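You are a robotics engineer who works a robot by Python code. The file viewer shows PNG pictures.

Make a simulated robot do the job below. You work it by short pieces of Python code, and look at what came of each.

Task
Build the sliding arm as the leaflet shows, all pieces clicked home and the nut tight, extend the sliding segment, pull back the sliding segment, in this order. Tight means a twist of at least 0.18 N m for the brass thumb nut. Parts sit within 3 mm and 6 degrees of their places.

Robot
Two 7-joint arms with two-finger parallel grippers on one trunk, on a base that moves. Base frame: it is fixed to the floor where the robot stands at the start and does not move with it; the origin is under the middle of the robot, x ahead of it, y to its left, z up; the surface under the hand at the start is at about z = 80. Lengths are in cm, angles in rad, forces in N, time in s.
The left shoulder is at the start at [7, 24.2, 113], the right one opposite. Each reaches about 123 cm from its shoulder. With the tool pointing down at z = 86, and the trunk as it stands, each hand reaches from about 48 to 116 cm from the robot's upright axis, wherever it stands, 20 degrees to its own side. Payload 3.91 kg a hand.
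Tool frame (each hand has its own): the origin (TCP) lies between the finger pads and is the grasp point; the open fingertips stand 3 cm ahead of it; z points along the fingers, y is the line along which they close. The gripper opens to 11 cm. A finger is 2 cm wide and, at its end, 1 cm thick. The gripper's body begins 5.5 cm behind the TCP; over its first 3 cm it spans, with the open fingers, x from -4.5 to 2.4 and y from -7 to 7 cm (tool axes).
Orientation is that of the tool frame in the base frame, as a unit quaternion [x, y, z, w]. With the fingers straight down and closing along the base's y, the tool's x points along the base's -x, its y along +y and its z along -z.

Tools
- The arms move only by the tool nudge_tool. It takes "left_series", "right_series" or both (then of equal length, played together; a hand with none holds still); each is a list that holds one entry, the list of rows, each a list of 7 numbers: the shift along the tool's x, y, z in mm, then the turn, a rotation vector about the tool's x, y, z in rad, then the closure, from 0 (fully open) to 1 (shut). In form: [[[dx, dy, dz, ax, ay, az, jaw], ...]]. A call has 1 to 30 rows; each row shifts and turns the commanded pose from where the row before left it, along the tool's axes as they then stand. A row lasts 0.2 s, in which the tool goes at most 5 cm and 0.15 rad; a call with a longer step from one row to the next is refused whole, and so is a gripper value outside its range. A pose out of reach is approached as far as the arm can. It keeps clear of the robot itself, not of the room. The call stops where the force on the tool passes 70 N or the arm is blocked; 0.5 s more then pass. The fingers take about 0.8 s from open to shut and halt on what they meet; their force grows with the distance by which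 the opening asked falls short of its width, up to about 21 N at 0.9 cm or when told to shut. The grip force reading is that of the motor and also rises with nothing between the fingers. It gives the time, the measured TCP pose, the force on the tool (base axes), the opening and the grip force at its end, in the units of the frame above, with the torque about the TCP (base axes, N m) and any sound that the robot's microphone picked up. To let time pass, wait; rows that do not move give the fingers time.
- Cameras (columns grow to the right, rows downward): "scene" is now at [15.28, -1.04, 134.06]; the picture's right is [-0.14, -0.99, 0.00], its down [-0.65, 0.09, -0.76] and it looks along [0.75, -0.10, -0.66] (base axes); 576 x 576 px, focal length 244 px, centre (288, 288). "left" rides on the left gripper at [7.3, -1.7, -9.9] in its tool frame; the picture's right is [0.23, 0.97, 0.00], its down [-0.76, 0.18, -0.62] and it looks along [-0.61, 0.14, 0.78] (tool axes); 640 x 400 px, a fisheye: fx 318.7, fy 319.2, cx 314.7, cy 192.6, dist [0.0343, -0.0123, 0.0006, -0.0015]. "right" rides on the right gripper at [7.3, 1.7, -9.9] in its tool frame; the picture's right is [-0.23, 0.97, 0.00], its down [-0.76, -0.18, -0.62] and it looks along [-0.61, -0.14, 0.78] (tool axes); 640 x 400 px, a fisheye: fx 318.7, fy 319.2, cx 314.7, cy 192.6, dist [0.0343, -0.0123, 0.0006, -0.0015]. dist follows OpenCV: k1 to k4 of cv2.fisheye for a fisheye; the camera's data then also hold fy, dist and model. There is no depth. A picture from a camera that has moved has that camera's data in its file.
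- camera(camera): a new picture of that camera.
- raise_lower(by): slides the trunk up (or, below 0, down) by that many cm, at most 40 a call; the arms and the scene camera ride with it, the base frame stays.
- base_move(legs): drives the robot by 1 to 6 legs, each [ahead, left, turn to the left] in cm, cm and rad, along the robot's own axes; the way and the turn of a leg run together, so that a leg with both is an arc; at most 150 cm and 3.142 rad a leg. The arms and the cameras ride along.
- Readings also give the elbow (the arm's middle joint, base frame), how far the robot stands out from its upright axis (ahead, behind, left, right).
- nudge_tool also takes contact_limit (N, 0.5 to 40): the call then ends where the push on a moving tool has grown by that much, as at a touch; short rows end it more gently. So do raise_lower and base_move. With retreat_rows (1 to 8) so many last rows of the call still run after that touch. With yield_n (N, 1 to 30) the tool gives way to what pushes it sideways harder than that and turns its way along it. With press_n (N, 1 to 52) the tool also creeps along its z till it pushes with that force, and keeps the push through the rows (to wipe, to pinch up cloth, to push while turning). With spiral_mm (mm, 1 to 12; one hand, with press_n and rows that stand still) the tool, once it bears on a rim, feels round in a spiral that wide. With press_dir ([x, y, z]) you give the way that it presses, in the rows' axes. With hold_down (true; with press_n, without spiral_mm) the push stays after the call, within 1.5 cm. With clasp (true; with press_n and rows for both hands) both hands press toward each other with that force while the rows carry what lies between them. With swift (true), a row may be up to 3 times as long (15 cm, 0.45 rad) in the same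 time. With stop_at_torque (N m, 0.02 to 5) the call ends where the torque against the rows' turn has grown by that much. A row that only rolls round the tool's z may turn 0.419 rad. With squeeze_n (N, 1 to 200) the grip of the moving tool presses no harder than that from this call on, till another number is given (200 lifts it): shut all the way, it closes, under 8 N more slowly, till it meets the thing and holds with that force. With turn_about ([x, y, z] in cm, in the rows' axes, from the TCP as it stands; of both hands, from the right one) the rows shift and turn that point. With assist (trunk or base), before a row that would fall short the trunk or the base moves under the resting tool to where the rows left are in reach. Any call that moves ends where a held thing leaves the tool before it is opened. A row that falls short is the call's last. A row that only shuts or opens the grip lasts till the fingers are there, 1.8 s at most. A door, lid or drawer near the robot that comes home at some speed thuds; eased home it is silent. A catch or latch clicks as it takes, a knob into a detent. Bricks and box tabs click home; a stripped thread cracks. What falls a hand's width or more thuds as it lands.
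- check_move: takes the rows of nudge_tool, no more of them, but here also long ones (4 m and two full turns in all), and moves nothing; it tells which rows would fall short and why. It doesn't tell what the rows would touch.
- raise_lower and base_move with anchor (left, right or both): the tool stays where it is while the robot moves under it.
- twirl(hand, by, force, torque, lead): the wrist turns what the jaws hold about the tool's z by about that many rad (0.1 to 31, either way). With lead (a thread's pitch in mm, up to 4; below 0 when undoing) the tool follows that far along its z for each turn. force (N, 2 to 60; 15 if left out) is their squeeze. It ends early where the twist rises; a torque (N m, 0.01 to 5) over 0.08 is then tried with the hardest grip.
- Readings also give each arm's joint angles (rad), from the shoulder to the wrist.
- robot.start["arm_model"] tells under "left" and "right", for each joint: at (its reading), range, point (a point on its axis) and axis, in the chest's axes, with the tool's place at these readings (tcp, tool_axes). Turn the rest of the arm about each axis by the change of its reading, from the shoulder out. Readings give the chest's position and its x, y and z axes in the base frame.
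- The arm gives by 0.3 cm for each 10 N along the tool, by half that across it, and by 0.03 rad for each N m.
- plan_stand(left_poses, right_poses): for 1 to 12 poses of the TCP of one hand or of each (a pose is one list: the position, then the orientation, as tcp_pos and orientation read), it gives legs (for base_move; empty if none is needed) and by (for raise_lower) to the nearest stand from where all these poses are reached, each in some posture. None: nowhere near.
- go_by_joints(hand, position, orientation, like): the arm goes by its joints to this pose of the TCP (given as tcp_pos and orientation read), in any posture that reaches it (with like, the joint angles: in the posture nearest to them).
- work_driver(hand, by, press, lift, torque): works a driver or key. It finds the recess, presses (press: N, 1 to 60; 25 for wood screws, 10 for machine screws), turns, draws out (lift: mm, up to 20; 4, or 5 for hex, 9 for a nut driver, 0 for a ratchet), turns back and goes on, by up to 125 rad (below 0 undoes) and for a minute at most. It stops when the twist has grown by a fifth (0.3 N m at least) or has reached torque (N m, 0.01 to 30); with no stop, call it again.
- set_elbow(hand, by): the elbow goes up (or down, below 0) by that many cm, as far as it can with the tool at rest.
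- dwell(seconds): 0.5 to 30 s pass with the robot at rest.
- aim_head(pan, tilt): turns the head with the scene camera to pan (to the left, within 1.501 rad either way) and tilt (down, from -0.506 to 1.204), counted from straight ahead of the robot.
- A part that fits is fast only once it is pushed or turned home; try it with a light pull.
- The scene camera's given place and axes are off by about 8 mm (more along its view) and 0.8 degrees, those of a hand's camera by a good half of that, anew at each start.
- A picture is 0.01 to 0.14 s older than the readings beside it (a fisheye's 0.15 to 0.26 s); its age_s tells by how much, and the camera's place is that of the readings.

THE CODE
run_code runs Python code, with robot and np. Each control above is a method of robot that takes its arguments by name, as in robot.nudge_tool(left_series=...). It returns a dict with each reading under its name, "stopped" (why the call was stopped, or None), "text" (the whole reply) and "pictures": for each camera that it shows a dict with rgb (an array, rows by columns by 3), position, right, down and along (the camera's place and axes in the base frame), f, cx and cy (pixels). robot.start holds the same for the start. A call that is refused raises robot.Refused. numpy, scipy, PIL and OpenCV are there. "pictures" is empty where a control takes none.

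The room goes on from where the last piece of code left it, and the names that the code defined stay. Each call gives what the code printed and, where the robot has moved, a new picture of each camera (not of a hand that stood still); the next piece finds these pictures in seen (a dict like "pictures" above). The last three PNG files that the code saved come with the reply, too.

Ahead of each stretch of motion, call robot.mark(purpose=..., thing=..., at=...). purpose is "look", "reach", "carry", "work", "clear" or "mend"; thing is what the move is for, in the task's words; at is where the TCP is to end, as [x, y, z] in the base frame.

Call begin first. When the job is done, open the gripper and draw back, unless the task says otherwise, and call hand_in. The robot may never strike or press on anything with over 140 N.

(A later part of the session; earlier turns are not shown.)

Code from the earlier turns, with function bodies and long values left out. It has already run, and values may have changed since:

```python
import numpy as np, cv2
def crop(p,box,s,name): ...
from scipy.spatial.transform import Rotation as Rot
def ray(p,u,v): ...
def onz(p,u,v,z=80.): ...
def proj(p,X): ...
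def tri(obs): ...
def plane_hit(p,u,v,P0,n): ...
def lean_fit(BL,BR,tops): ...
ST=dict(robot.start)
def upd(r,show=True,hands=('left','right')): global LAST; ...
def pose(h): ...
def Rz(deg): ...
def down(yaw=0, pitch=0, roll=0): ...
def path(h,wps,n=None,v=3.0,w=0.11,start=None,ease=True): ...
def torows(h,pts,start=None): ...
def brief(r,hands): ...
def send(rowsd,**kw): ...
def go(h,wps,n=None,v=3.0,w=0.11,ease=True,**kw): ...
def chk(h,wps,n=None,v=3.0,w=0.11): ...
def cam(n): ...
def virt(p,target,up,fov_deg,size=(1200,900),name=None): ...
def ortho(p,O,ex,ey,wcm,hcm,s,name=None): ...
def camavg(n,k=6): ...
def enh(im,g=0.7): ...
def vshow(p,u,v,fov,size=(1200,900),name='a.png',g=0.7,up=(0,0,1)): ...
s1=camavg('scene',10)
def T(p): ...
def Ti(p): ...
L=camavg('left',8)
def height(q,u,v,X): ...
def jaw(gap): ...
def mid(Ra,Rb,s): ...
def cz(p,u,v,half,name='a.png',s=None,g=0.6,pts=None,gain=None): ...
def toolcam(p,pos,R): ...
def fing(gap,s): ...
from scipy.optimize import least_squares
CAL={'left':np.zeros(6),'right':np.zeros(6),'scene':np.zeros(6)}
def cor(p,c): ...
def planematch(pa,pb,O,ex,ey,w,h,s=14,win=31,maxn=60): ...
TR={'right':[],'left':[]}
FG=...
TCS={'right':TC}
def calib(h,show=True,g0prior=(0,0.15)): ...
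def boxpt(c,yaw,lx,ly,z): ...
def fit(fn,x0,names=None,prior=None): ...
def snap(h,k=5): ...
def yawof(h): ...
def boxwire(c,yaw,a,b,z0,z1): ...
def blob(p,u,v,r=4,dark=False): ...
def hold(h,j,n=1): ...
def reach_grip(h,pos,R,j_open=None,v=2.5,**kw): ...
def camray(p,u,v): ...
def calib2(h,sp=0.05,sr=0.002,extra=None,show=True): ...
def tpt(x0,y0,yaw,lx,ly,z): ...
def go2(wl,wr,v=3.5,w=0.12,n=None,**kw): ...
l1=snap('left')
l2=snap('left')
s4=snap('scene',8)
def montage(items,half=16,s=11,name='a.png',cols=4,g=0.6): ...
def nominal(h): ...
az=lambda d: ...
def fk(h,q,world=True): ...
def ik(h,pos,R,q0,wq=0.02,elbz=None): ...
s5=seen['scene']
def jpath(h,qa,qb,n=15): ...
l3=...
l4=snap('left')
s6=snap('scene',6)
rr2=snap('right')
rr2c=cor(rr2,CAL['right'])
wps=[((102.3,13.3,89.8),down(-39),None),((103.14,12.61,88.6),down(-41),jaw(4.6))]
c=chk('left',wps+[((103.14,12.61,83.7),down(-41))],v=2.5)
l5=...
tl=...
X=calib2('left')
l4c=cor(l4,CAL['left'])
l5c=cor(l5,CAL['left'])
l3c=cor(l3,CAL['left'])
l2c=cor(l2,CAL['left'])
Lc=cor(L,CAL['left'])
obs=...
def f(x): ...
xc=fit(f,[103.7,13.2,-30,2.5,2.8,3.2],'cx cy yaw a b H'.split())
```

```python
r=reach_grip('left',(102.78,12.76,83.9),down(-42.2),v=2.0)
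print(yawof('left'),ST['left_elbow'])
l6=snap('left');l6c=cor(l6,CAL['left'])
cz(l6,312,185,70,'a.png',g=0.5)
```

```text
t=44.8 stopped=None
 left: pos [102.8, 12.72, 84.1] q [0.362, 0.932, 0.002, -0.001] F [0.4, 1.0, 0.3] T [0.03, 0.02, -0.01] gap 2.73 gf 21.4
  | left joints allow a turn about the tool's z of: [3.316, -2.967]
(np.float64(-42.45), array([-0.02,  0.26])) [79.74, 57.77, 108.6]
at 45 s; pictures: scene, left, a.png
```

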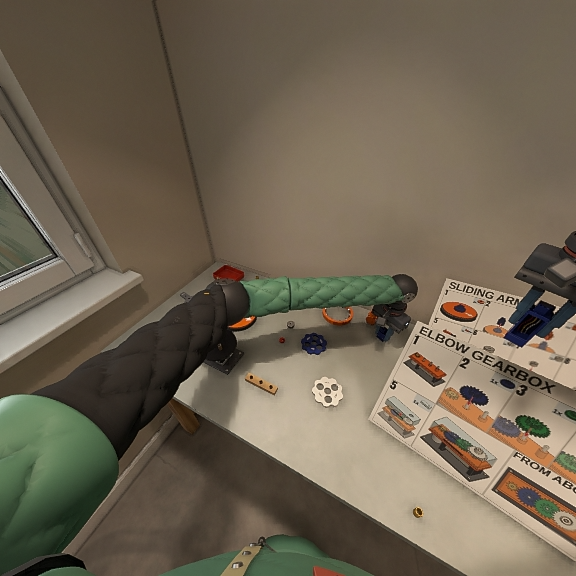

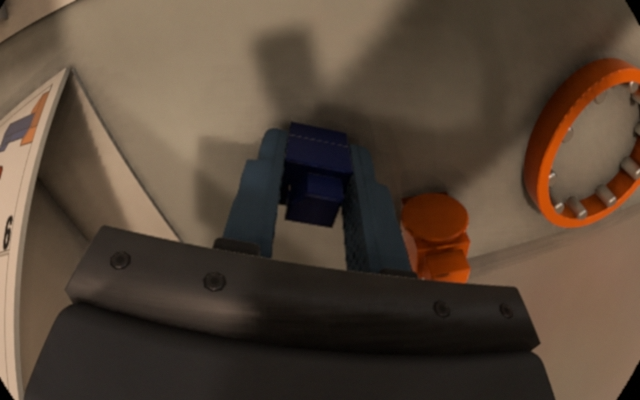

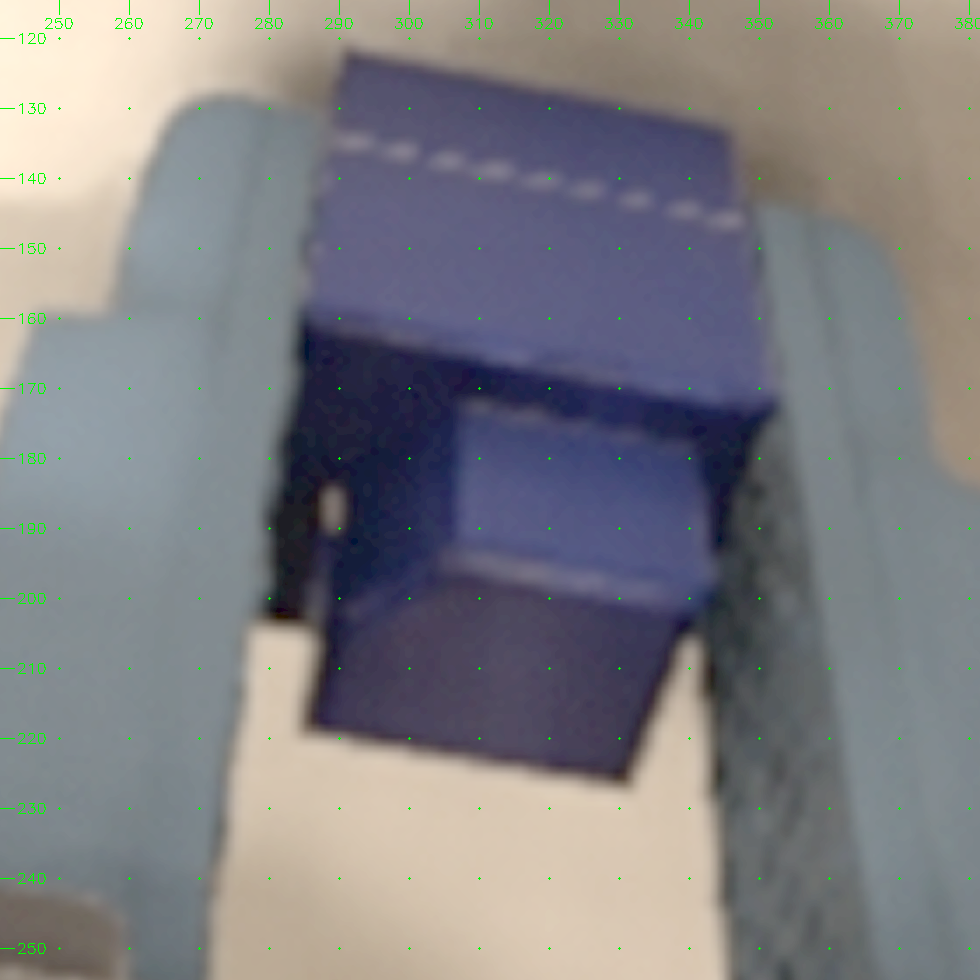

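```python
tcl=cor(TCS['left'],CAL['left'])
def f(x):
    xf,y0,b,zb,zt,a,pa,pb,ph=x;r=[];xc_=xf-a/2
    for X,uv in [([xf,y0-b/2,zb],(290.5,121.3)),([xf,y0+b/2,zb],(346,133)),([xf,y0-b/2,zt],(284.5,161)),([xf,y0+b/2,zt],(353,173.3)),([xf-a,y0-b/2,zt],(277,203)),
                 ([xc_-pa/2,y0-pb/2,zt-ph],(285,219)),([xc_-pa/2,y0+pb/2,zt-ph],(332,226.8)),([xc_+pa/2,y0+pb/2,zt-ph],(342,202)),([xc_+pa/2+0.08,y0+pb/2+0.08,zt],(342,178))]:
        r+=list(proj(tcl,X)-uv)
    return np.array(r+[(b-2.8)/0.02])
x=fit(f,[1.2,0,2.8,4,0.5,2.4,1.8,1.8,1.2],'xfront y0 b zbottom ztop a pa pb ph'.split())
print('centre x',x[0]-x[5]/2)
# base disc: circle fits in three pictures
def edgepts(p,c,z,r0,chan,dr=0.9,n=72,angs=None,sign=-1):
    """radial edge search; chan maps rgb->scalar; returns pixel points"""
    img=chan(p['rgb'].astype(np.float32)).astype(np.float32);out=[]
    for a in (angs if angs is not None else np.linspace(0,360,n,endpoint=False)):
        rr_=np.linspace(r0-dr,r0+dr,61);X=np.stack([c[0]+rr_*np.cos(np.radians(a)),c[1]+rr_*np.sin(np.radians(a)),np.full(61,z)],1)
        uv=proj(p,X).astype(np.float32);val=cv2.remap(img,uv[:,:1],uv[:,1:],cv2.INTER_CUBIC)[:,0]
        g=np.gradient(cv2.GaussianBlur(val[None],(0,0),2)[0])*sign;i=g.argmax()
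        if 3<i<57: out.append(uv[i])
    return np.array(out)
orange=lambda im:im[...,0]-im[...,2]
def circfit(data,x0,zfix=None):
    def f(x):
        r=[]
        for p,uv in data:
            z=x[2] if zfix is None else zfix
            X=np.array([onz(p,u,v,z) for u,v in uv]);r+=list(np.hypot(X[:,0]-x[0],X[:,1]-x[1])-x[3])
        return np.array(r)
    s=least_squares(f,x0,loss='soft_l1',f_scale=0.04);print('circle',s.x.round(3).tolist(),'rms',np.sqrt(np.median(s.fun**2)).round(3));return s.x
data=[(p,edgepts(p,(100,65.8),81.8,6.4,orange)) for p in(Lc,l2c,l3c)]
cb=circfit(data,[100,65.8,81.8,6.4])
cz(l3,238,184,48,'a.png',g=0.5,pts=[[u] for u in data[2][1]])
```

```text
fit {'xfront': 0.92, 'y0': 0.01, 'b': 2.8, 'zbottom': 4.11, 'ztop': 0.57, 'a': 2.23, 'pa': 1.39, 'pb': 1.93, 'ph': 1.39} 
 sd [0.06, 0.01, 0.01, 0.12, 0.09, 0.04, 0.03, 0.03, 0.03] 
 res [0.3, 0.1, 0.1, -0.1, 0.3, -0.6, -0.3, 0.3, -0.7, -0.4, 0.2, 0.1, 0.3, 0.3, -0.2, -0.4, 0.1, 0.7, -0.0]
centre x -0.1939002990473686
circle [99.985, 65.661, 82.2, 6.587] rms 0.064
at 45 s; pictures: a.png
```

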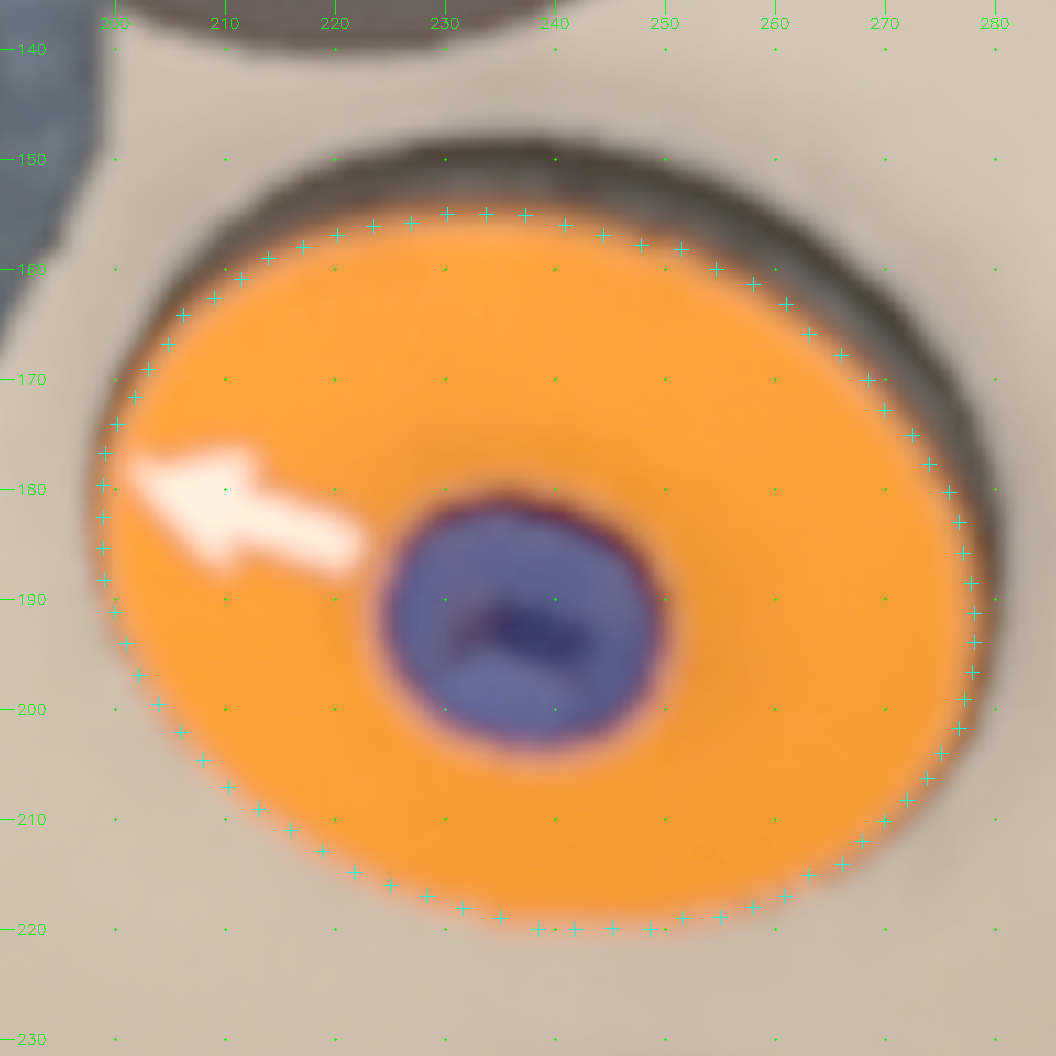

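```python
def tcp_for(target_xy,yaw,off,z):
    """TCP so that the tool-frame offset (x,y) lies over target_xy"""
    d=down(yaw).apply([off[0],off[1],0]);return np.array([target_xy[0]-d[0],target_xy[1]-d[1],z])
p0=pose('left')[0]
tg=tcp_for((99.99,65.66),-16,(-0.19,0),92.6)
wps=[(p0+[0,0.5,6],down(-41)),((102,24,95),down(-34)),((100.3,56,95.5),down(-18)),(tg,down(-16))]
c=chk('left',wps,v=3.5)
if 'every row is in reach' in c['text']:
    robot.mark(purpose="carry",thing="short blue column",at=[float(tg[0]),float(tg[1]),87.])
    r=go('left',wps,v=3.5);print(yawof('left'),ST['left_elbow'],T(ST['left_elbow']),ST['left_joint angles'])
    l7=snap('left');l7c=cor(l7,CAL['left'])
    cz(l7,*proj(l7c,(100,65.66,83.5)),45,'a.png',g=0.5)
```

```text
20 every row is in reach
t=49.3 stopped=None
 left: pos [99.5, 65.71, 92.47] q [0.14, 0.99, -0.001, -0.001] F [0.3, 0.5, -0.2] T [0.0, 0.0, 0.0] gap 2.73 gf 21.2
  | left joints allow a turn about the tool's z of: [3.491, -2.618]
(np.float64(-16.1), array([-0.13, -0.1 ])) [59.88, 97.19, 115.05] [ 37.8  107.72 115.05] [1.211, 0.834, -1.384, 1.758, 1.319, -1.529, 0.476]
at 49 s; pictures: scene, left, a.png
```

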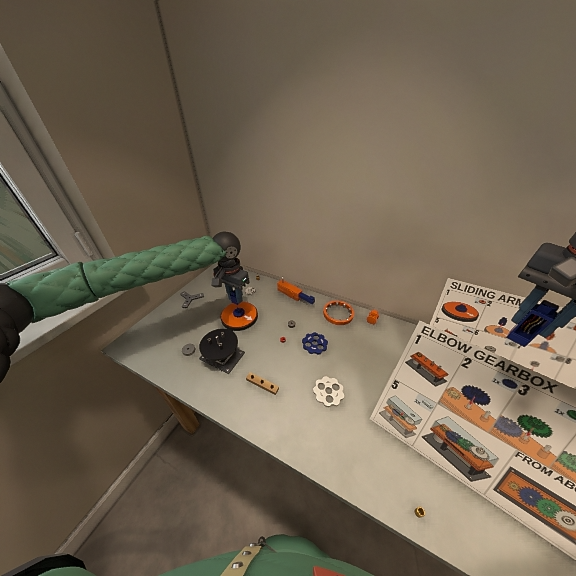

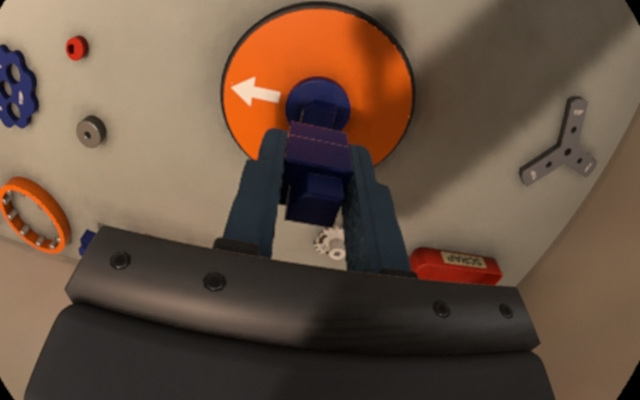

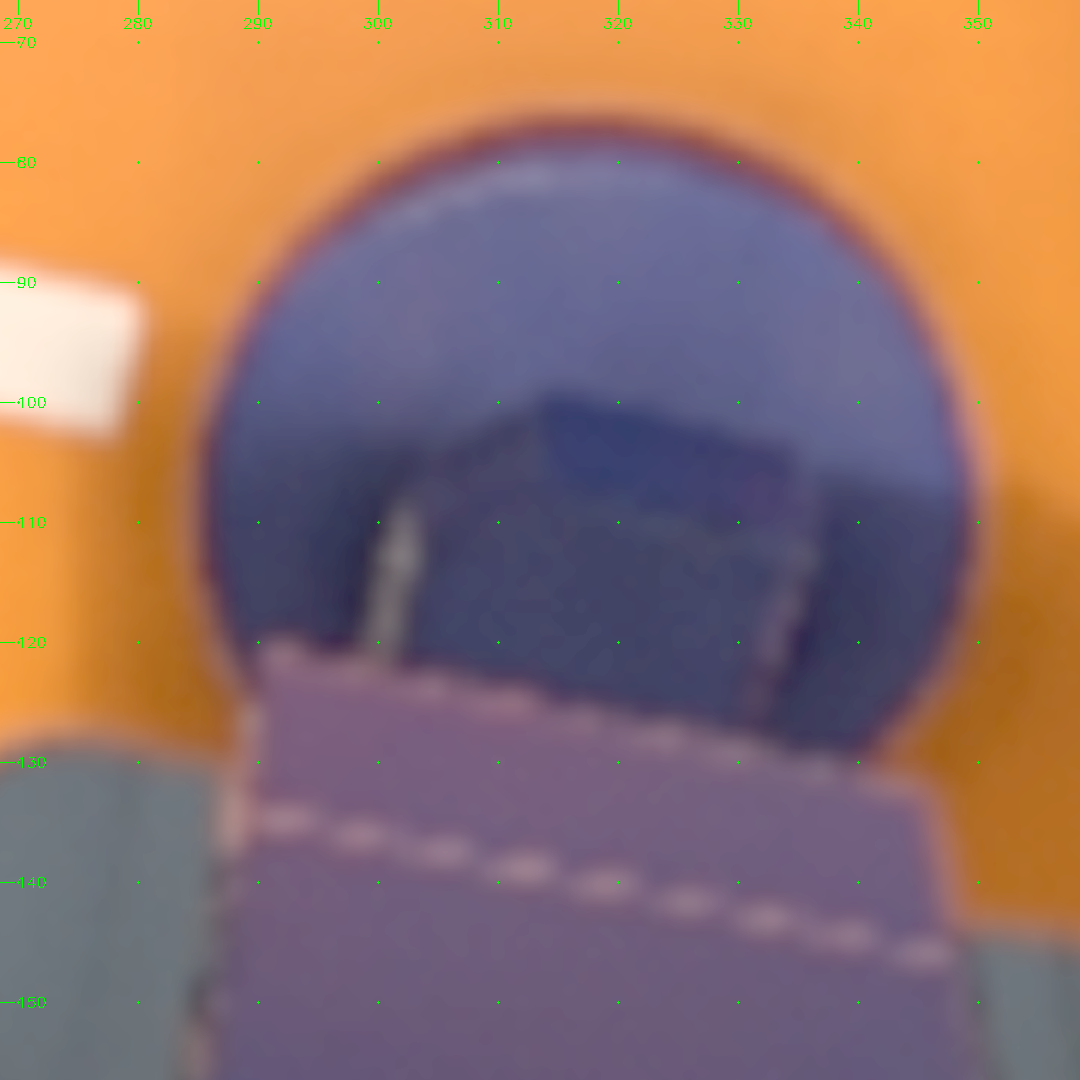

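```python
print(toolcam(l7,*l7['tcp'])['position'],toolcam(l6,*l6['tcp'])['position'],toolcam(l5,*l5['tcp'])['position'],toolcam(l4,*l4['tcp'])['position'])
angs=np.r_[np.linspace(45,290,50)]
e7=edgepts(l7c,(99.99,65.66),82.1,6.59,orange,dr=0.6,angs=angs)
data2=data+[(l7c,e7)]
data2=[(p,uv) for p,uv in data2]
cb=circfit(data2,[100,65.8,81.8,6.4]);cb7=circfit([(l7c,e7)],cb,zfix=cb[2])
eh=edgepts(l7c,(99.99,65.66),82.6,2.05,orange,dr=0.5,angs=np.linspace(70,260,30),sign=1)
circfit([(l7c,eh)],[100,65.7,82,2],zfix=cb[2])
cz(l7,318,85,(105,90),'a.png',pts=[[u] for u in e7]+[[u] for u in eh])
cz(l7,257,93,32,'b.png')
for z in(82.8,83): print('peg foot',onz(l7c,313.5,99,z),onz(l7c,335,103.7,z))
for z in(84.2,84.4): print('peg top',onz(l7c,336,112,z),onz(l7c,331.5,127,z),onz(l7c,302.5,113,z),onz(l7c,300.5,121,z))
```

```text
[ 7.2  -1.66 -9.86] [ 7.41 -1.76 -9.72] [ 7.34 -1.79 -9.79] [ 7.39 -1.8  -9.8 ]
circle [100.088, 65.714, 82.075, 6.6] rms 0.076
circle [100.164, 65.839, 82.358, 6.563] rms 0.008
circle [100.31, 65.845, 82.0, 2.218] rms 0.02
peg foot [99.39 65.63 82.8 ] [99.79 67.02 82.8 ]
peg foot [99.31 65.63 83.  ] [99.71 67.02 83.  ]
peg top [99.77 67.02 84.2 ] [100.8   66.71  84.2 ] [99.74 64.94 84.2 ] [100.28  64.77  84.2 ]
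peg top [99.68 67.01 84.4 ] [100.7  66.7  84.4] [99.65 64.95 84.4 ] [100.19  64.79  84.4 ]
at 49 s; pictures: a.png, b.png
```

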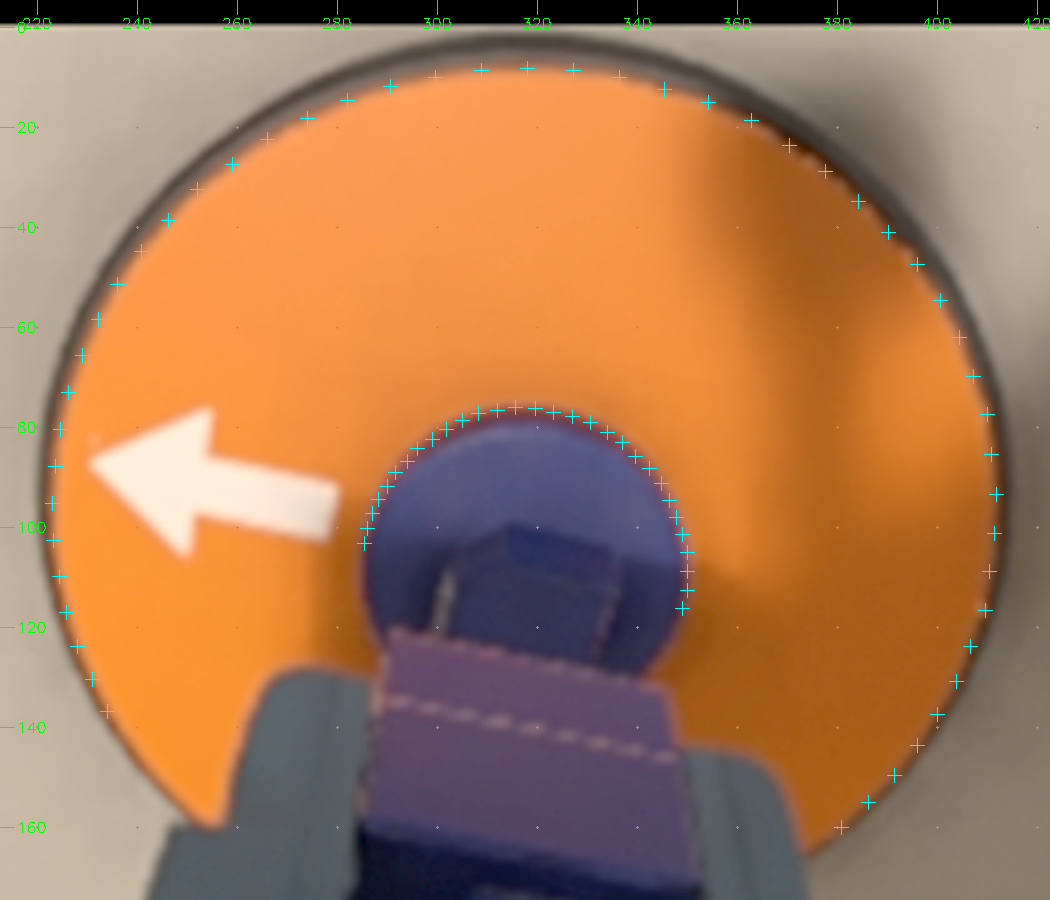

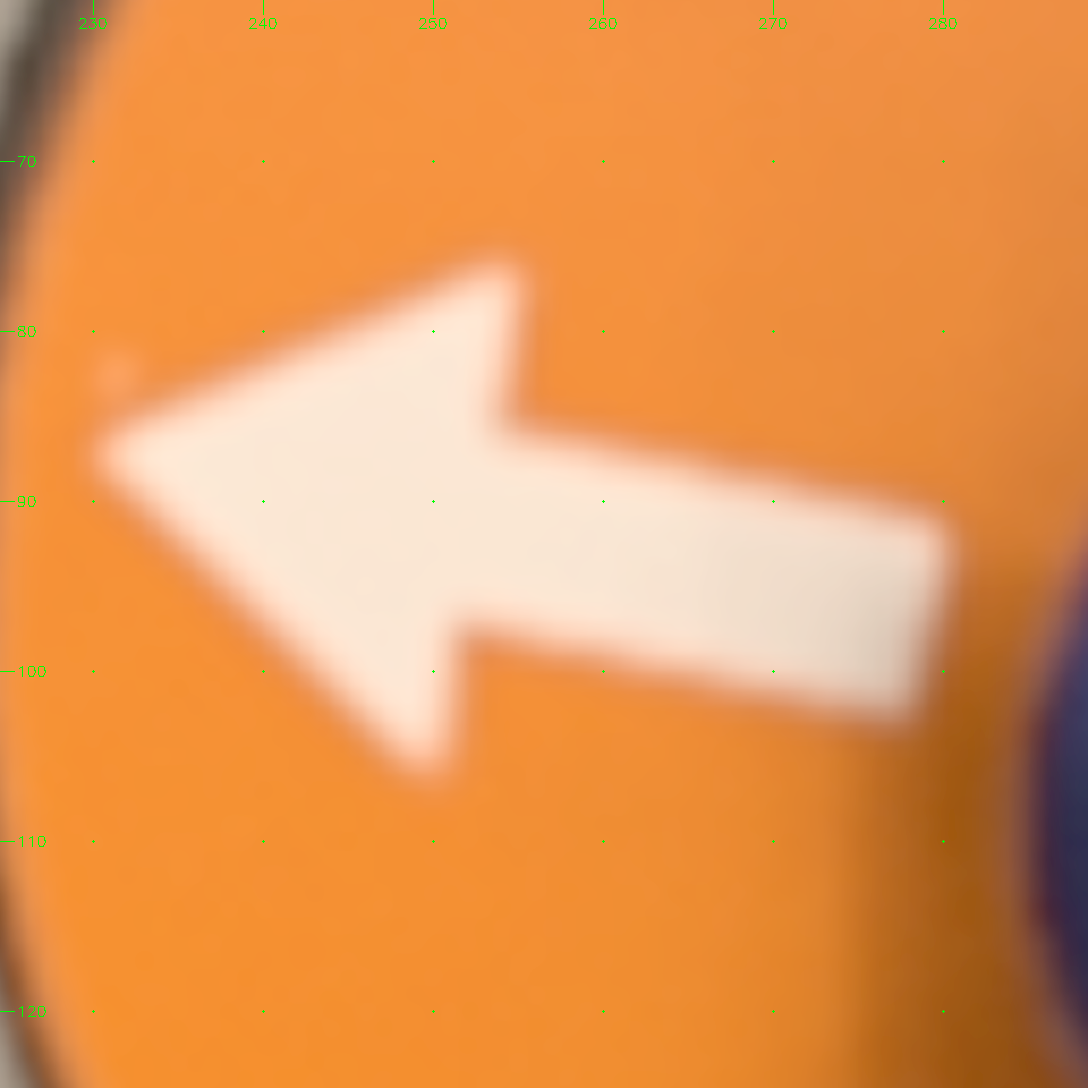

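```python
def campose(p,h):
    Mw=np.array([p['right'],p['down'],p['along']],float).T;n=TCS[h];Mt=np.array([n['right'],n['down'],n['along']],float).T
    R=Rot.from_matrix(Mw)*Rot.from_matrix(Mt).inv();return np.array(p['position'])-R.apply(n['position']),R
def intool(p,h,X):
    pos,R=campose(p,h);return R.inv().apply(np.array(X,float)-pos)
pc,Rc=campose(l7,'left');print(pc,az(Rc.apply([-1,0,0])),np.degrees(Rc.apply([0,0,1])[:2]),pose('left')[0])
tip,tail=onz(l7c,229,86.8,82.1),onz(l7c,279.7,97,82.1);print('arrow',az(tip-tail),az(tip-np.array([100.2,65.84,0])))
for n,X in dict(disc=(100.164,65.839,82.075),hub=(100.31,65.845,82.075),tip=tip,tail=tail,f1=(99.39,65.63,82.8),f2=(99.79,67.02,82.8),t1=(99.77,67.02,84.2),t2=(100.8,66.71,84.2),t3=(99.74,64.94,84.2),t4=(100.28,64.77,84.2)).items(): print(n,intool(l7,'left',X))
print('wS',onz(l7c,88,135,81.27))
```

```text
[99.6  65.72 92.46] -16.049740907658308 [-0.18 -0.12] [99.5  65.71 92.47]
arrow -107.28562906620255 -107.69632048347573
disc [-0.53  0.3  10.38]
hub [-0.67  0.34 10.38]
tip [-0.39 -5.88 10.37]
tail [-0.47 -2.33 10.36]
f1 [ 0.16 -0.12  9.66]
f2 [0.16 1.33 9.65]
t1 [0.18 1.32 8.25]
t2 [-0.9   1.3   8.25]
t3 [-0.37 -0.69  8.26]
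t4 [-0.93 -0.7   8.26]
wS [100.96  45.68  81.27]
at 49 s; pictures: none, as the robot has not moved
```

```python
def rel(h,p,d,yaw):
    """target in reading coordinates: measured pose plus a tool-frame shift taken from picture p"""
    pos,R=pose(h);return pos+campose(p,h)[1].apply(d)
robot.mark(purpose="carry",thing="short blue column",at=[100.05,65.9,87.])
a=rel('left',l7,(-0.37,0.30,0),0);a[2]=pose('left')[0][2]
Rg=down(-17.4)
r=go('left',[(a-[0,0,3.2],Rg)],n=3)
r=go('left',[(a-[0,0,5.8],Rg)],n=9,ease=False,contact_limit=5)
print('sunk',a[2]-pose('left')[0][2],yawof('left'))
```

```text
t=50.3 stopped=None
 left: pos [100.03, 66.09, 89.17] q [0.147, 0.989, 0.001, 0.001] F [0.1, 0.1, 0.3] T [-0.01, 0.02, 0.0] gap 2.73 gf 20.8
  | left joints allow a turn about the tool's z of: [3.491, -2.618]
t=51.8 stopped=stopped in row 5 (left hand): the force on the tool changed by as much as was asked; the commanded pose now lies on the row's line, as far along as the tool got
 left: pos [99.96, 65.84, 88.3] q [0.152, 0.988, 0.0, 0.0] F [-0.2, -1.6, 0.0] T [0.0, -0.01, 0.02] gap 2.73 gf 20.6
  | left joints allow a turn about the tool's z of: [3.316, -2.618]
  | stopped in row 5 (left hand): the force on the tool changed by as much as was asked; the commanded pose now lies on the row's line, as far along as the tool got
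sunk 4.170000000000002 (np.float64(-17.49), array([0., 0.]))
at 52 s; pictures: scene, left
```

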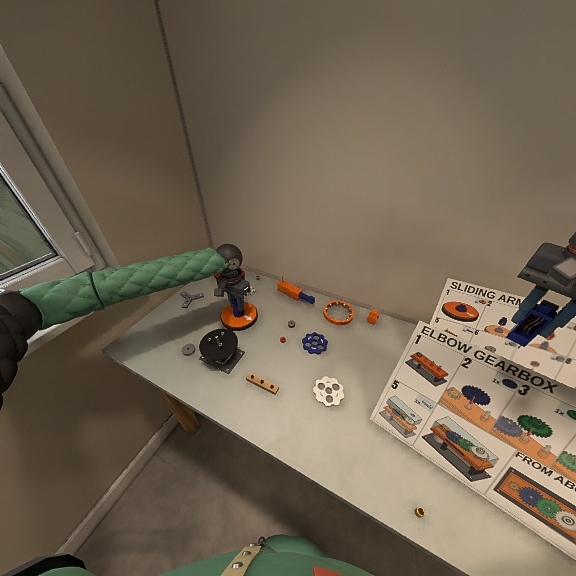

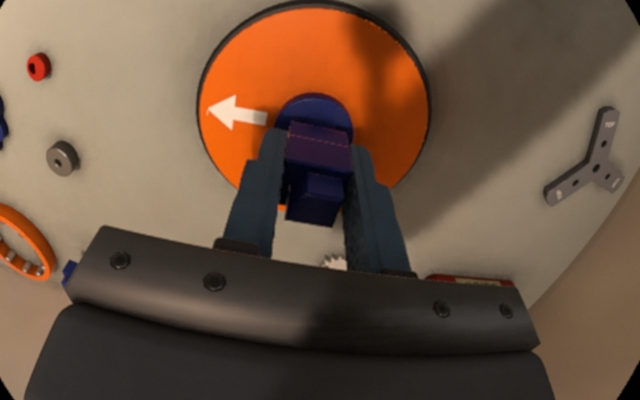

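```python
def disc_in(p,h,z=82.075,angs=np.linspace(50,285,50),r=6.565,c0=(100.17,65.84)):
    pc=cor(p,CAL[h]);e_=edgepts(pc,c0,z,r,orange,dr=0.6,angs=angs)
    X=np.array([onz(pc,u,v,z) for u,v in e_])
    s=least_squares(lambda x:np.hypot(X[:,0]-x[0],X[:,1]-x[1])-x[2],[*c0,r],loss='soft_l1',f_scale=0.02)
    print('disc',s.x.round(3).tolist(),'med',np.median(np.abs(s.fun)).round(3),'in tool',intool(p,h,[s.x[0],s.x[1],z]),'campose',campose(p,h)[0]);return s.x
l8=snap('left');d=disc_in(l8,'left');d=disc_in(l7,'left')
l8c=cor(l8,CAL['left']);cz(l8,315,140,60,'a.png',g=0.5)
```

```text
disc [99.919, 65.767, 6.552] med 0.007 in tool [-0.13 -0.06  6.07] campose [99.81 65.86 88.15]
disc [100.16, 65.844, 6.561] med 0.007 in tool [-0.53  0.3  10.38] campose [99.6  65.72 92.46]
at 52 s; pictures: a.png
```

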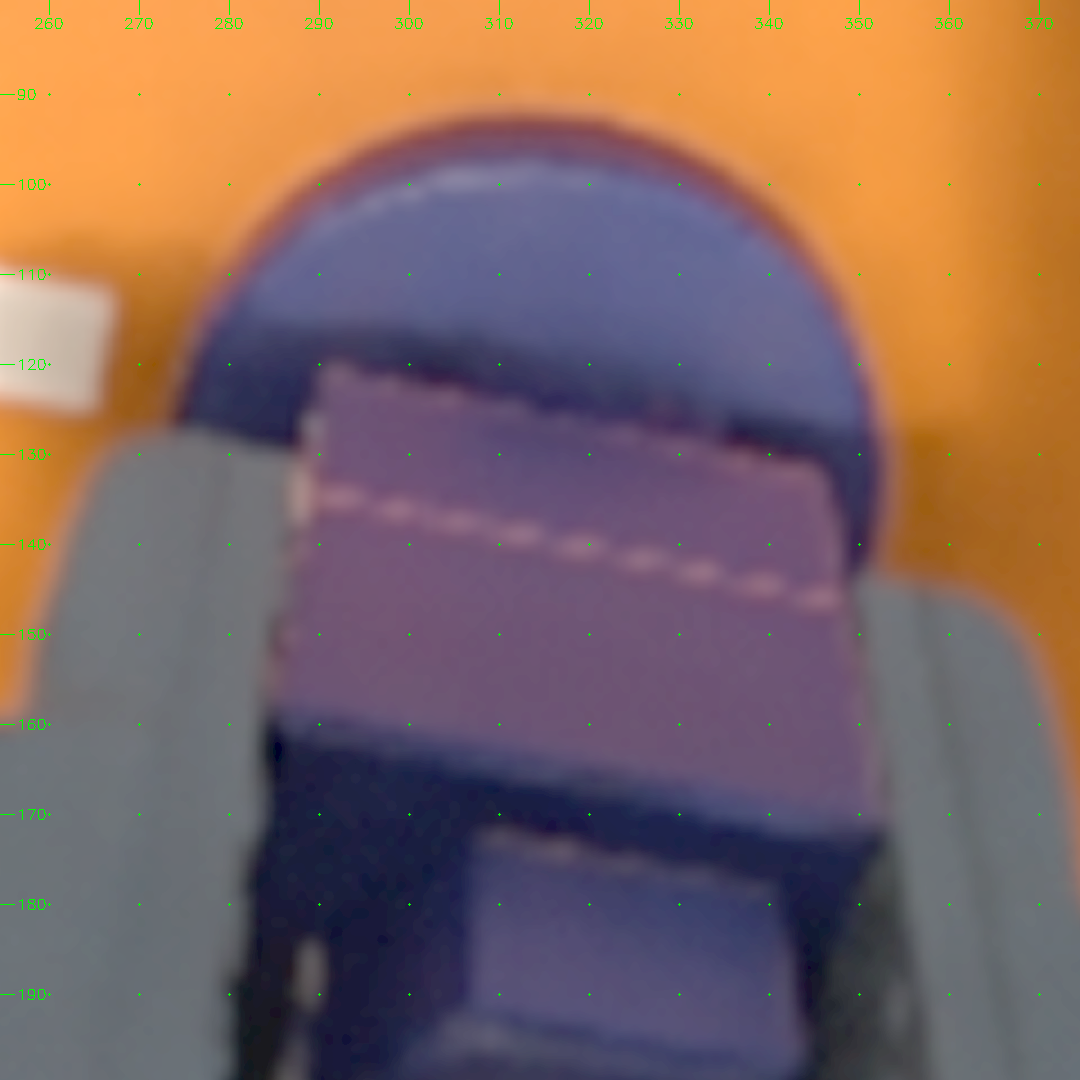

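```python
robot.mark(purpose="work",thing="short blue column",at=[100.0,65.8,86.9])
z0=pose('left')[0][2]
r=send({'left':hold('left',1.0,4)},press_n=20,spiral_mm=2.5)
print('sunk',z0-pose('left')[0][2],yawof('left'))
l9=snap('left');d=disc_in(l9,'left');cz(l9,315,160,70,'a.png',g=0.5)
```

```text
t=55.1 stopped=stopped in row 4 (left hand): it sank and bears again, or is held from two sides; the commanded pose is now the measured one
 left: pos [99.97, 65.8, 87.08] q [0.152, 0.988, 0.001, -0.003] F [-0.4, -1.9, 0.9] T [-0.01, -0.03, -0.05] gap 2.76 gf 21.0
  | left joints allow a turn about the tool's z of: [3.316, -2.618]
  | the left tool went since the first touch: [-0.02, -0.04, -0.09]
  | heard: snap
  | stopped in row 4 (left hand): it sank and bears again, or is held from two sides; the commanded pose is now the measured one
sunk 1.2199999999999989 (np.float64(-17.49), array([-0.32,  0.17]))
disc [99.951, 65.759, 6.573] med 0.006 in tool [-0.18 -0.01  4.99] campose [99.82 65.8  87.07]
at 55 s; pictures: scene, left, a.png
```

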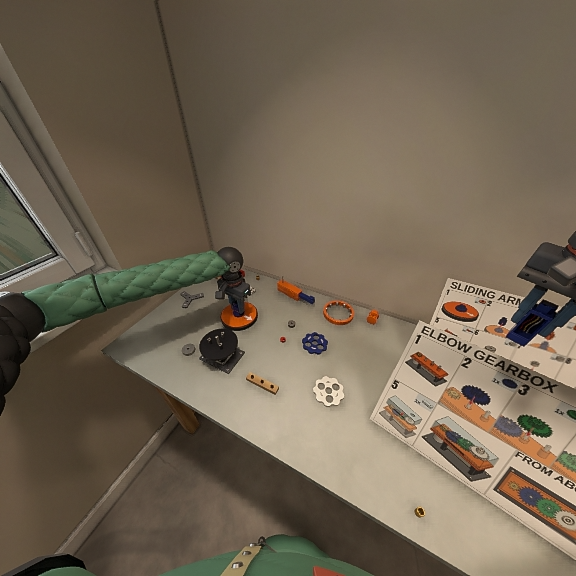

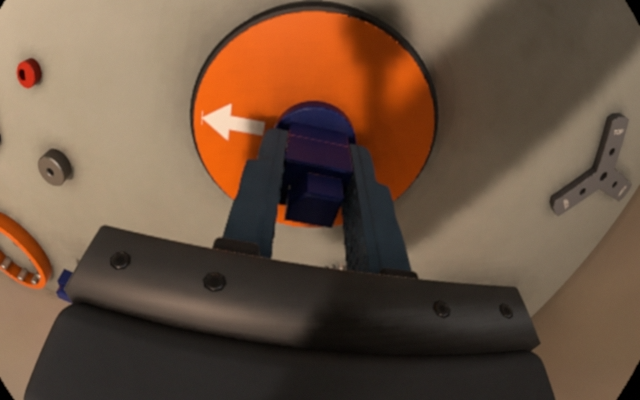

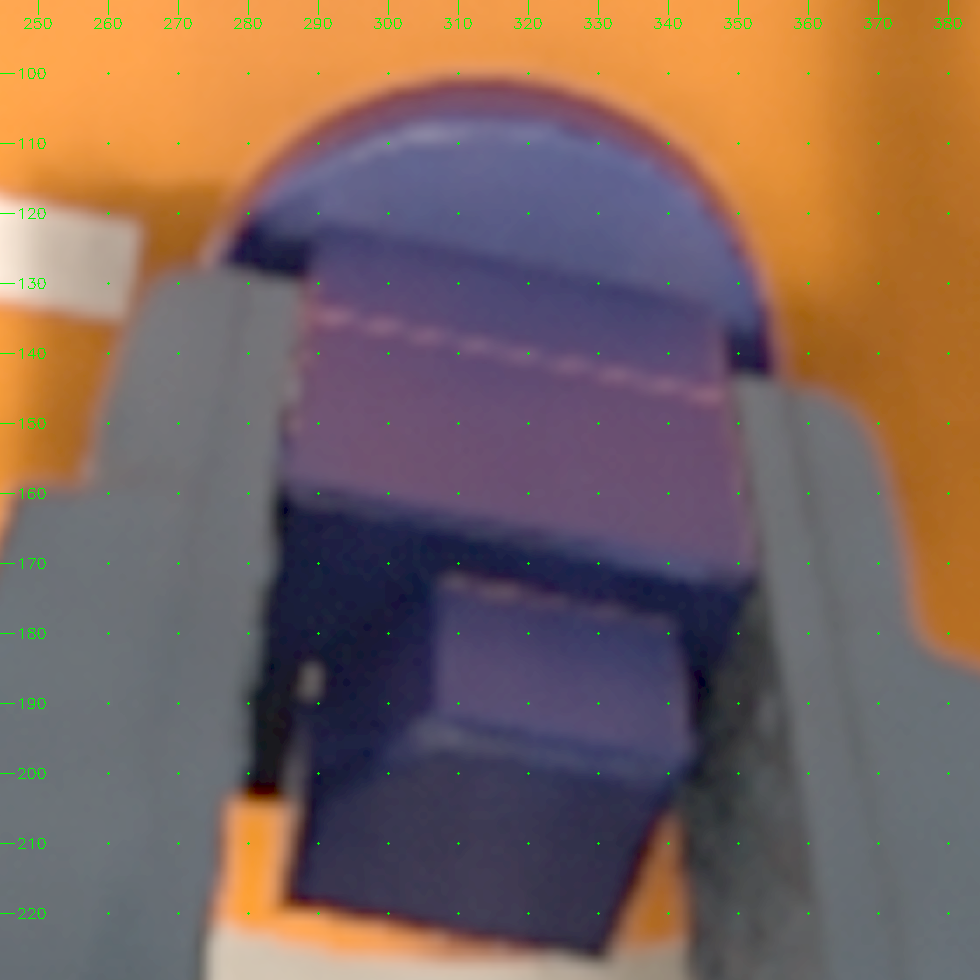

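```python
def pull(h,mm=2.0,lim=4):
    z0=pose(h)[0][2]
    r=send({h:[[0,0,-mm/2,0,0,0,1.0]]*2+hold(h,1.0,3)},contact_limit=lim)
    print('rose',round(pose(h)[0][2]-z0,2));return r
r=pull('left')
l10=snap('left');d=disc_in(l10,'left')
l5c=cor(l5,CAL['left']);l6c=cor(l6,CAL['left'])
cz(l6,436,237,50,'a.png');cz(l5,418,188,45,'b.png');cz(rr2,515,86,22,'c.png')
```

```text
t=56.3 stopped=stopped in row 4 (left hand): the force on the tool changed by as much as was asked; the commanded pose now lies on the row's line, as far along as the tool got
 left: pos [99.97, 65.79, 87.08] q [0.152, 0.988, 0.0, -0.003] F [0.1, -0.2, -2.1] T [-0.05, -0.01, -0.02] gap 2.77 gf 21.1
  | left joints allow a turn about the tool's z of: [3.316, -2.618]
  | stopped in row 4 (left hand): the force on the tool changed by as much as was asked; the commanded pose now lies on the row's line, as far along as the tool got
rose 0.0
disc [99.961, 65.751, 6.578] med 0.007 in tool [-0.18 -0.01  4.99] campose [99.82 65.79 87.07]
at 56 s; pictures: scene, a.png, b.png, c.png
```

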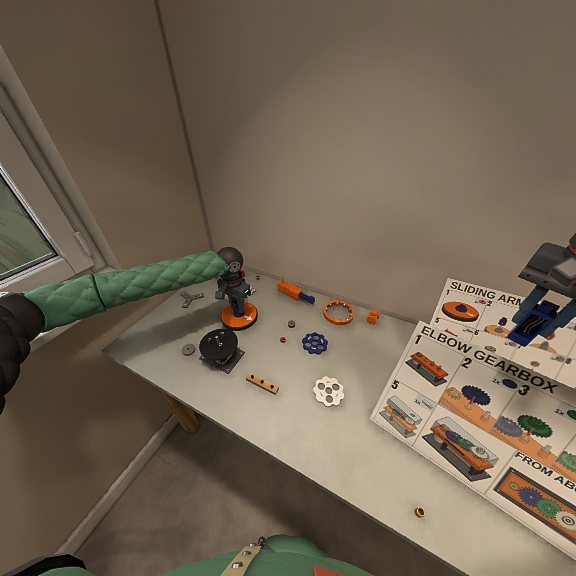

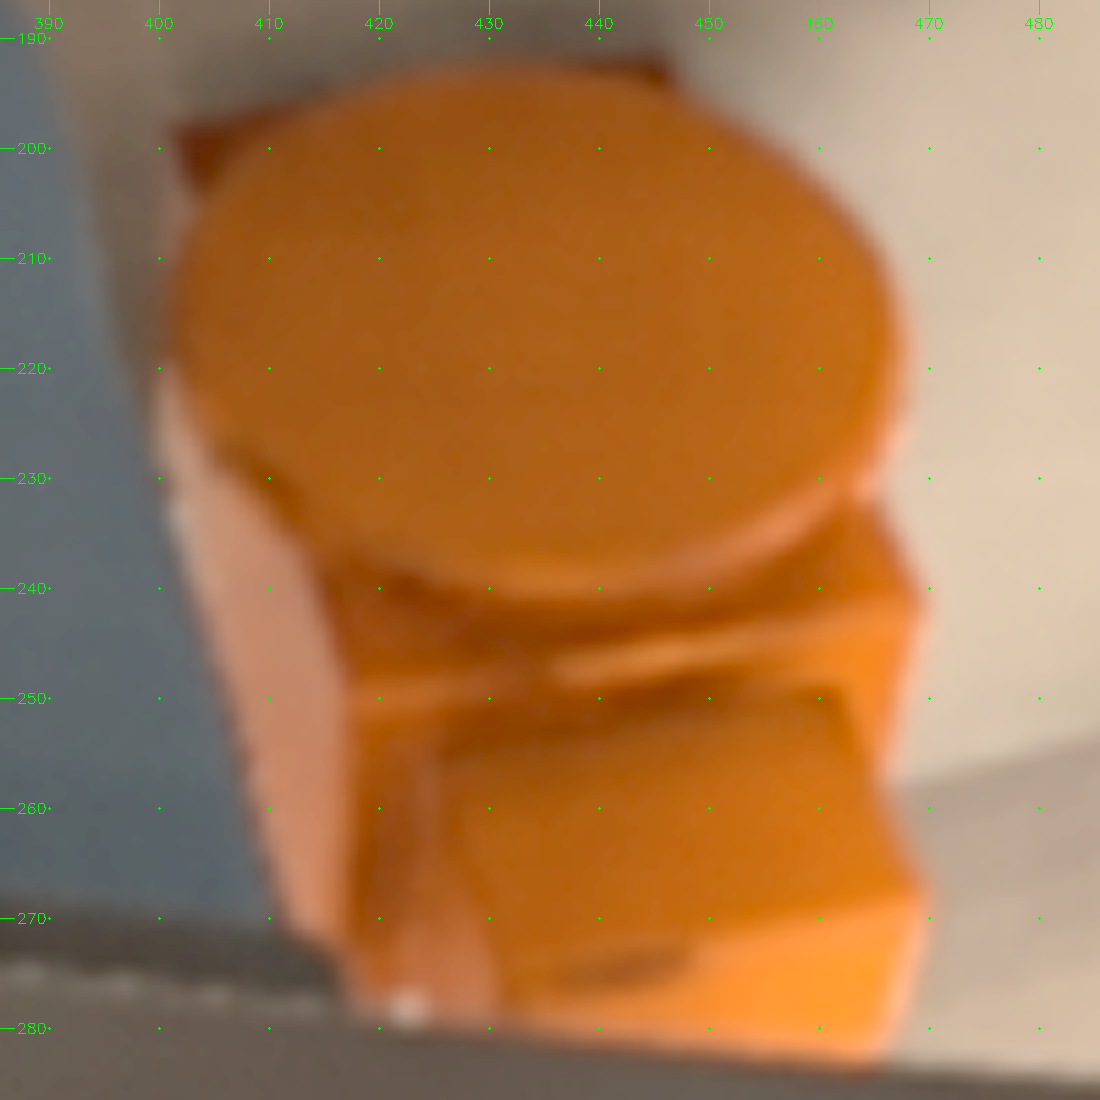

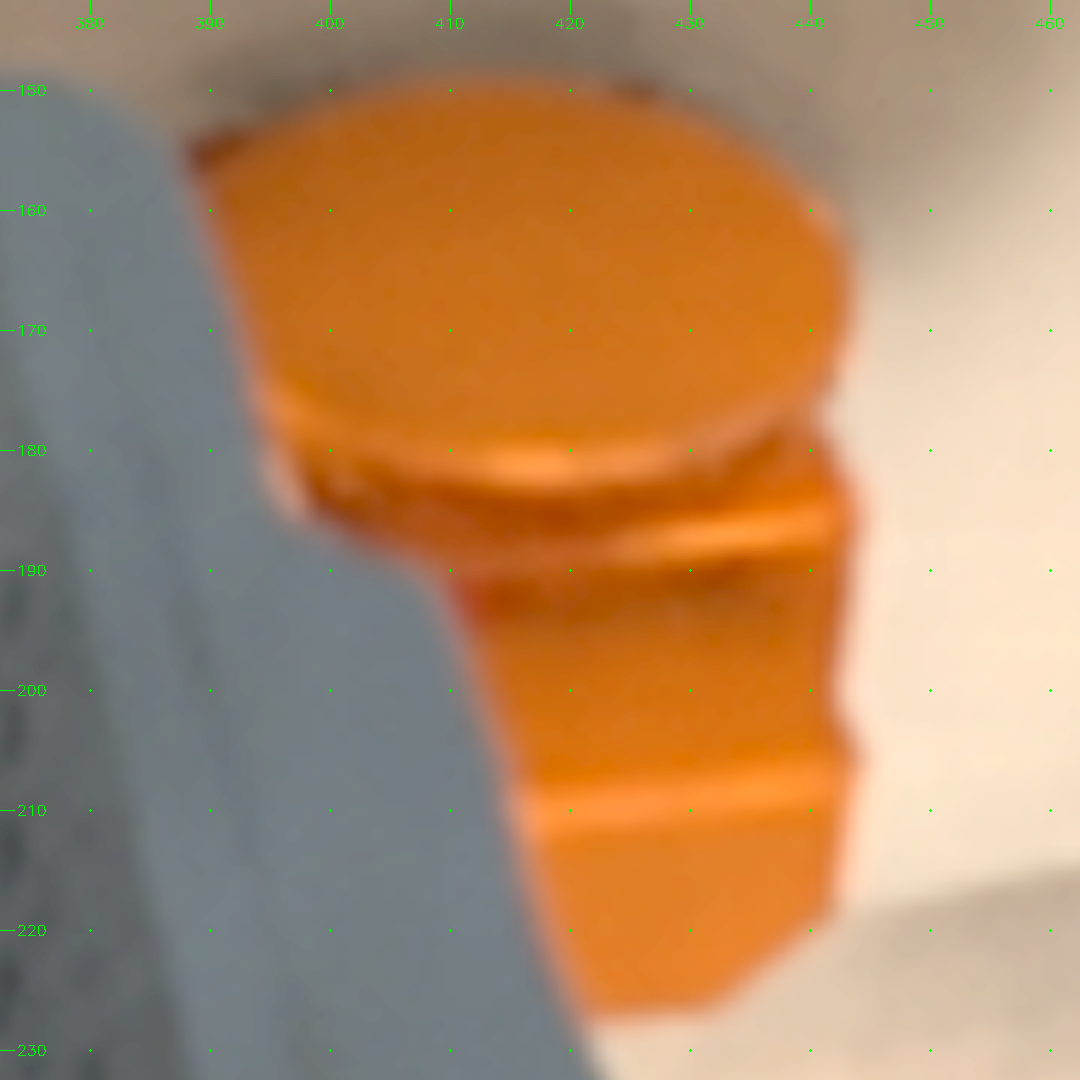

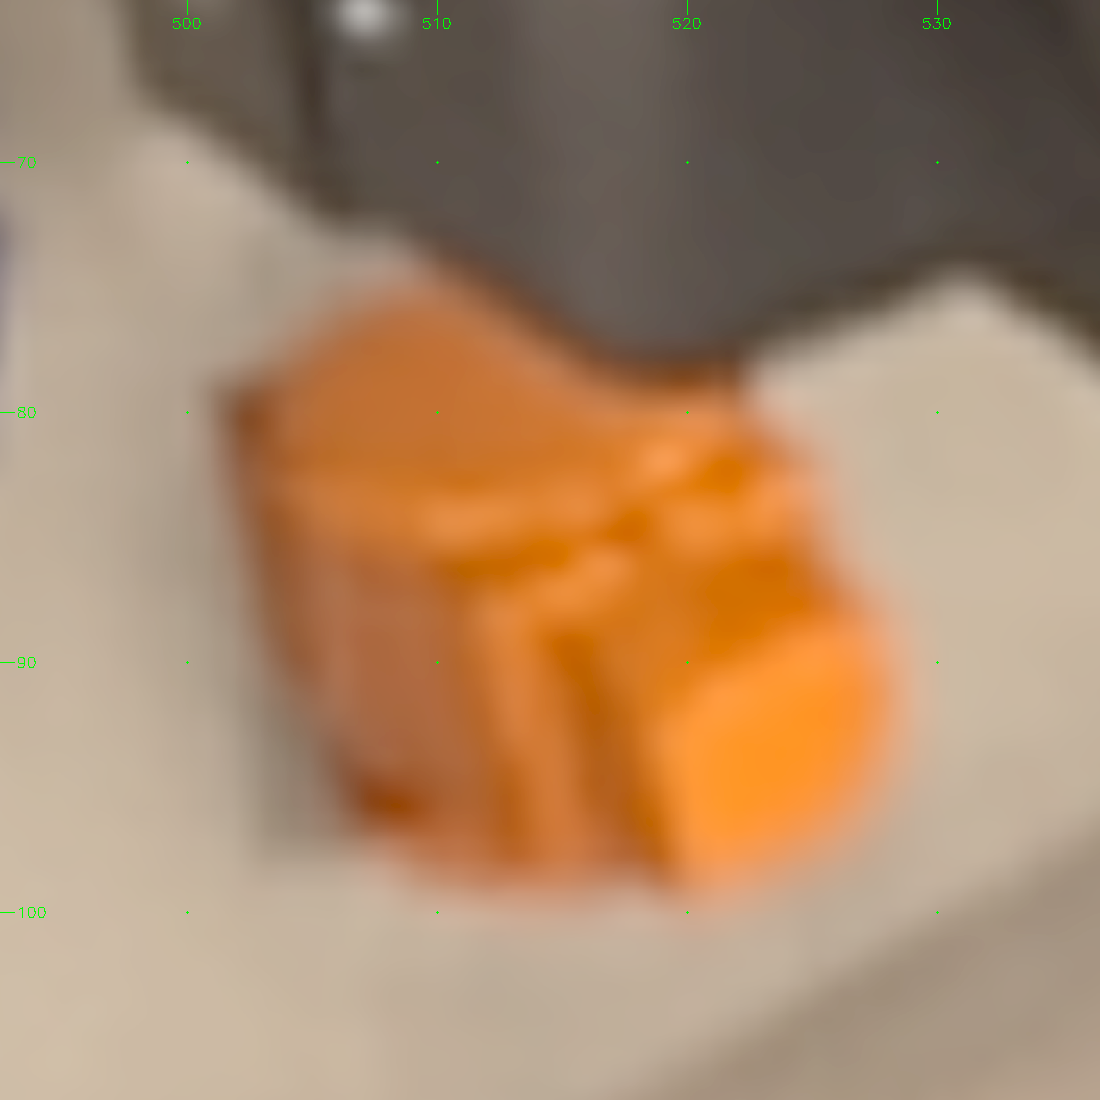

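```python
cz(l2,392,255,25,'a.png')
def vline(obs):
    A=np.zeros((2,2));b=np.zeros(2)
    for p,u,v in obs:
        d=ray(p,u,v)[:2];d/=np.linalg.norm(d);M=np.eye(2)-np.outer(d,d);A+=M;b+=M@np.array(p['position'])[:2]
    return np.r_[np.linalg.solve(A,b),0]
for p,u,v in [(l2c,395,268),(s4,100,143),(s6,188,143),(s5,515,100),(s1,20,188)]:
    o=T(p['position']);d=T(ray(p,u,v));print([round(o[0]+d[0]*(Y-o[1])/d[1],1) for Y in (121.5,123)])
# shoulder: local +x away from the robot, +y left
obs=[(l6c,-1,-1,0,400.5,198),(l6c,-1,1,0,446,191),(l6c,-1,-1,1,417,250.5),(l6c,-1,1,1,469.5,241.5),(l5c,-1,1,1,444.5,185.5),(l4c,-1,-1,0,300,233.5),(l4c,-1,1,0,329,237.3),(rr2c,-1,-1,0,501,78.7),(rr2c,-1,-1,1,512,87.5),(rr2c,-1,1,1,525.3,82.3)]
obp=[(l6c,-1,1,470,268),(l5c,-1,1,444.3,206),(l5c,1,-1,421,228),(rr2c,1,-1,520.3,100),(rr2c,-1,-1,518.7,91.7)]
def f(x):
    cx,cy,yaw,a,b,H,z0=x;r=[]
    for p,sx,sy,t,u,v in obs: r+=list((proj(p,boxpt((cx,cy),yaw,sx*a/2,sy*b/2,z0+t*H))-[u,v])*(0.4 if p is rr2c else 1))
    for p,sx,sy,u,v in obp: r+=list((proj(p,boxpt((cx,cy),yaw,sx*1.42/2,sy*1.93/2,z0+H+1.35))-[u,v])*(0.4 if p is rr2c else 1))
    return np.array(r+[(z0-80.1)/0.2])
xs=fit(f,[110,16.4,-17,2.3,2.8,3.4,80.1],'cx cy yaw a b H z0'.split());print(T([xs[0],xs[1],0]))
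```

```text
[np.float64(113.0), np.float64(114.7)]
[np.float64(110.9), np.float64(112.3)]
[np.float64(111.1), np.float64(112.5)]
[np.float64(111.7), np.float64(113.4)]
[np.float64(110.2), np.float64(111.3)]
fit {'cx': 109.95, 'cy': 16.52, 'yaw': -12.77, 'a': 2.18, 'b': 2.75, 'H': 4.04, 'z0': 79.82} 
 sd [0.07, 0.01, 0.56, 0.06, 0.03, 0.03, 0.06] 
 res [2.0, 2.8, 0.5, -0.7, 1.5, 1.9, 0.7, -1.8, 0.3, -0.3, -0.1, -0.5, 0.3, -2.8, -0.4, 0.1, -0.4, -0.1, -0.7, -0.9, 0.9, -1.2, 0.8, 0.1, -6.7, 2.0, -0.3, -0.9, -0.5, -0.2, -1.4]
[103.91  39.56   0.  ]
at 56 s; pictures: a.png
```

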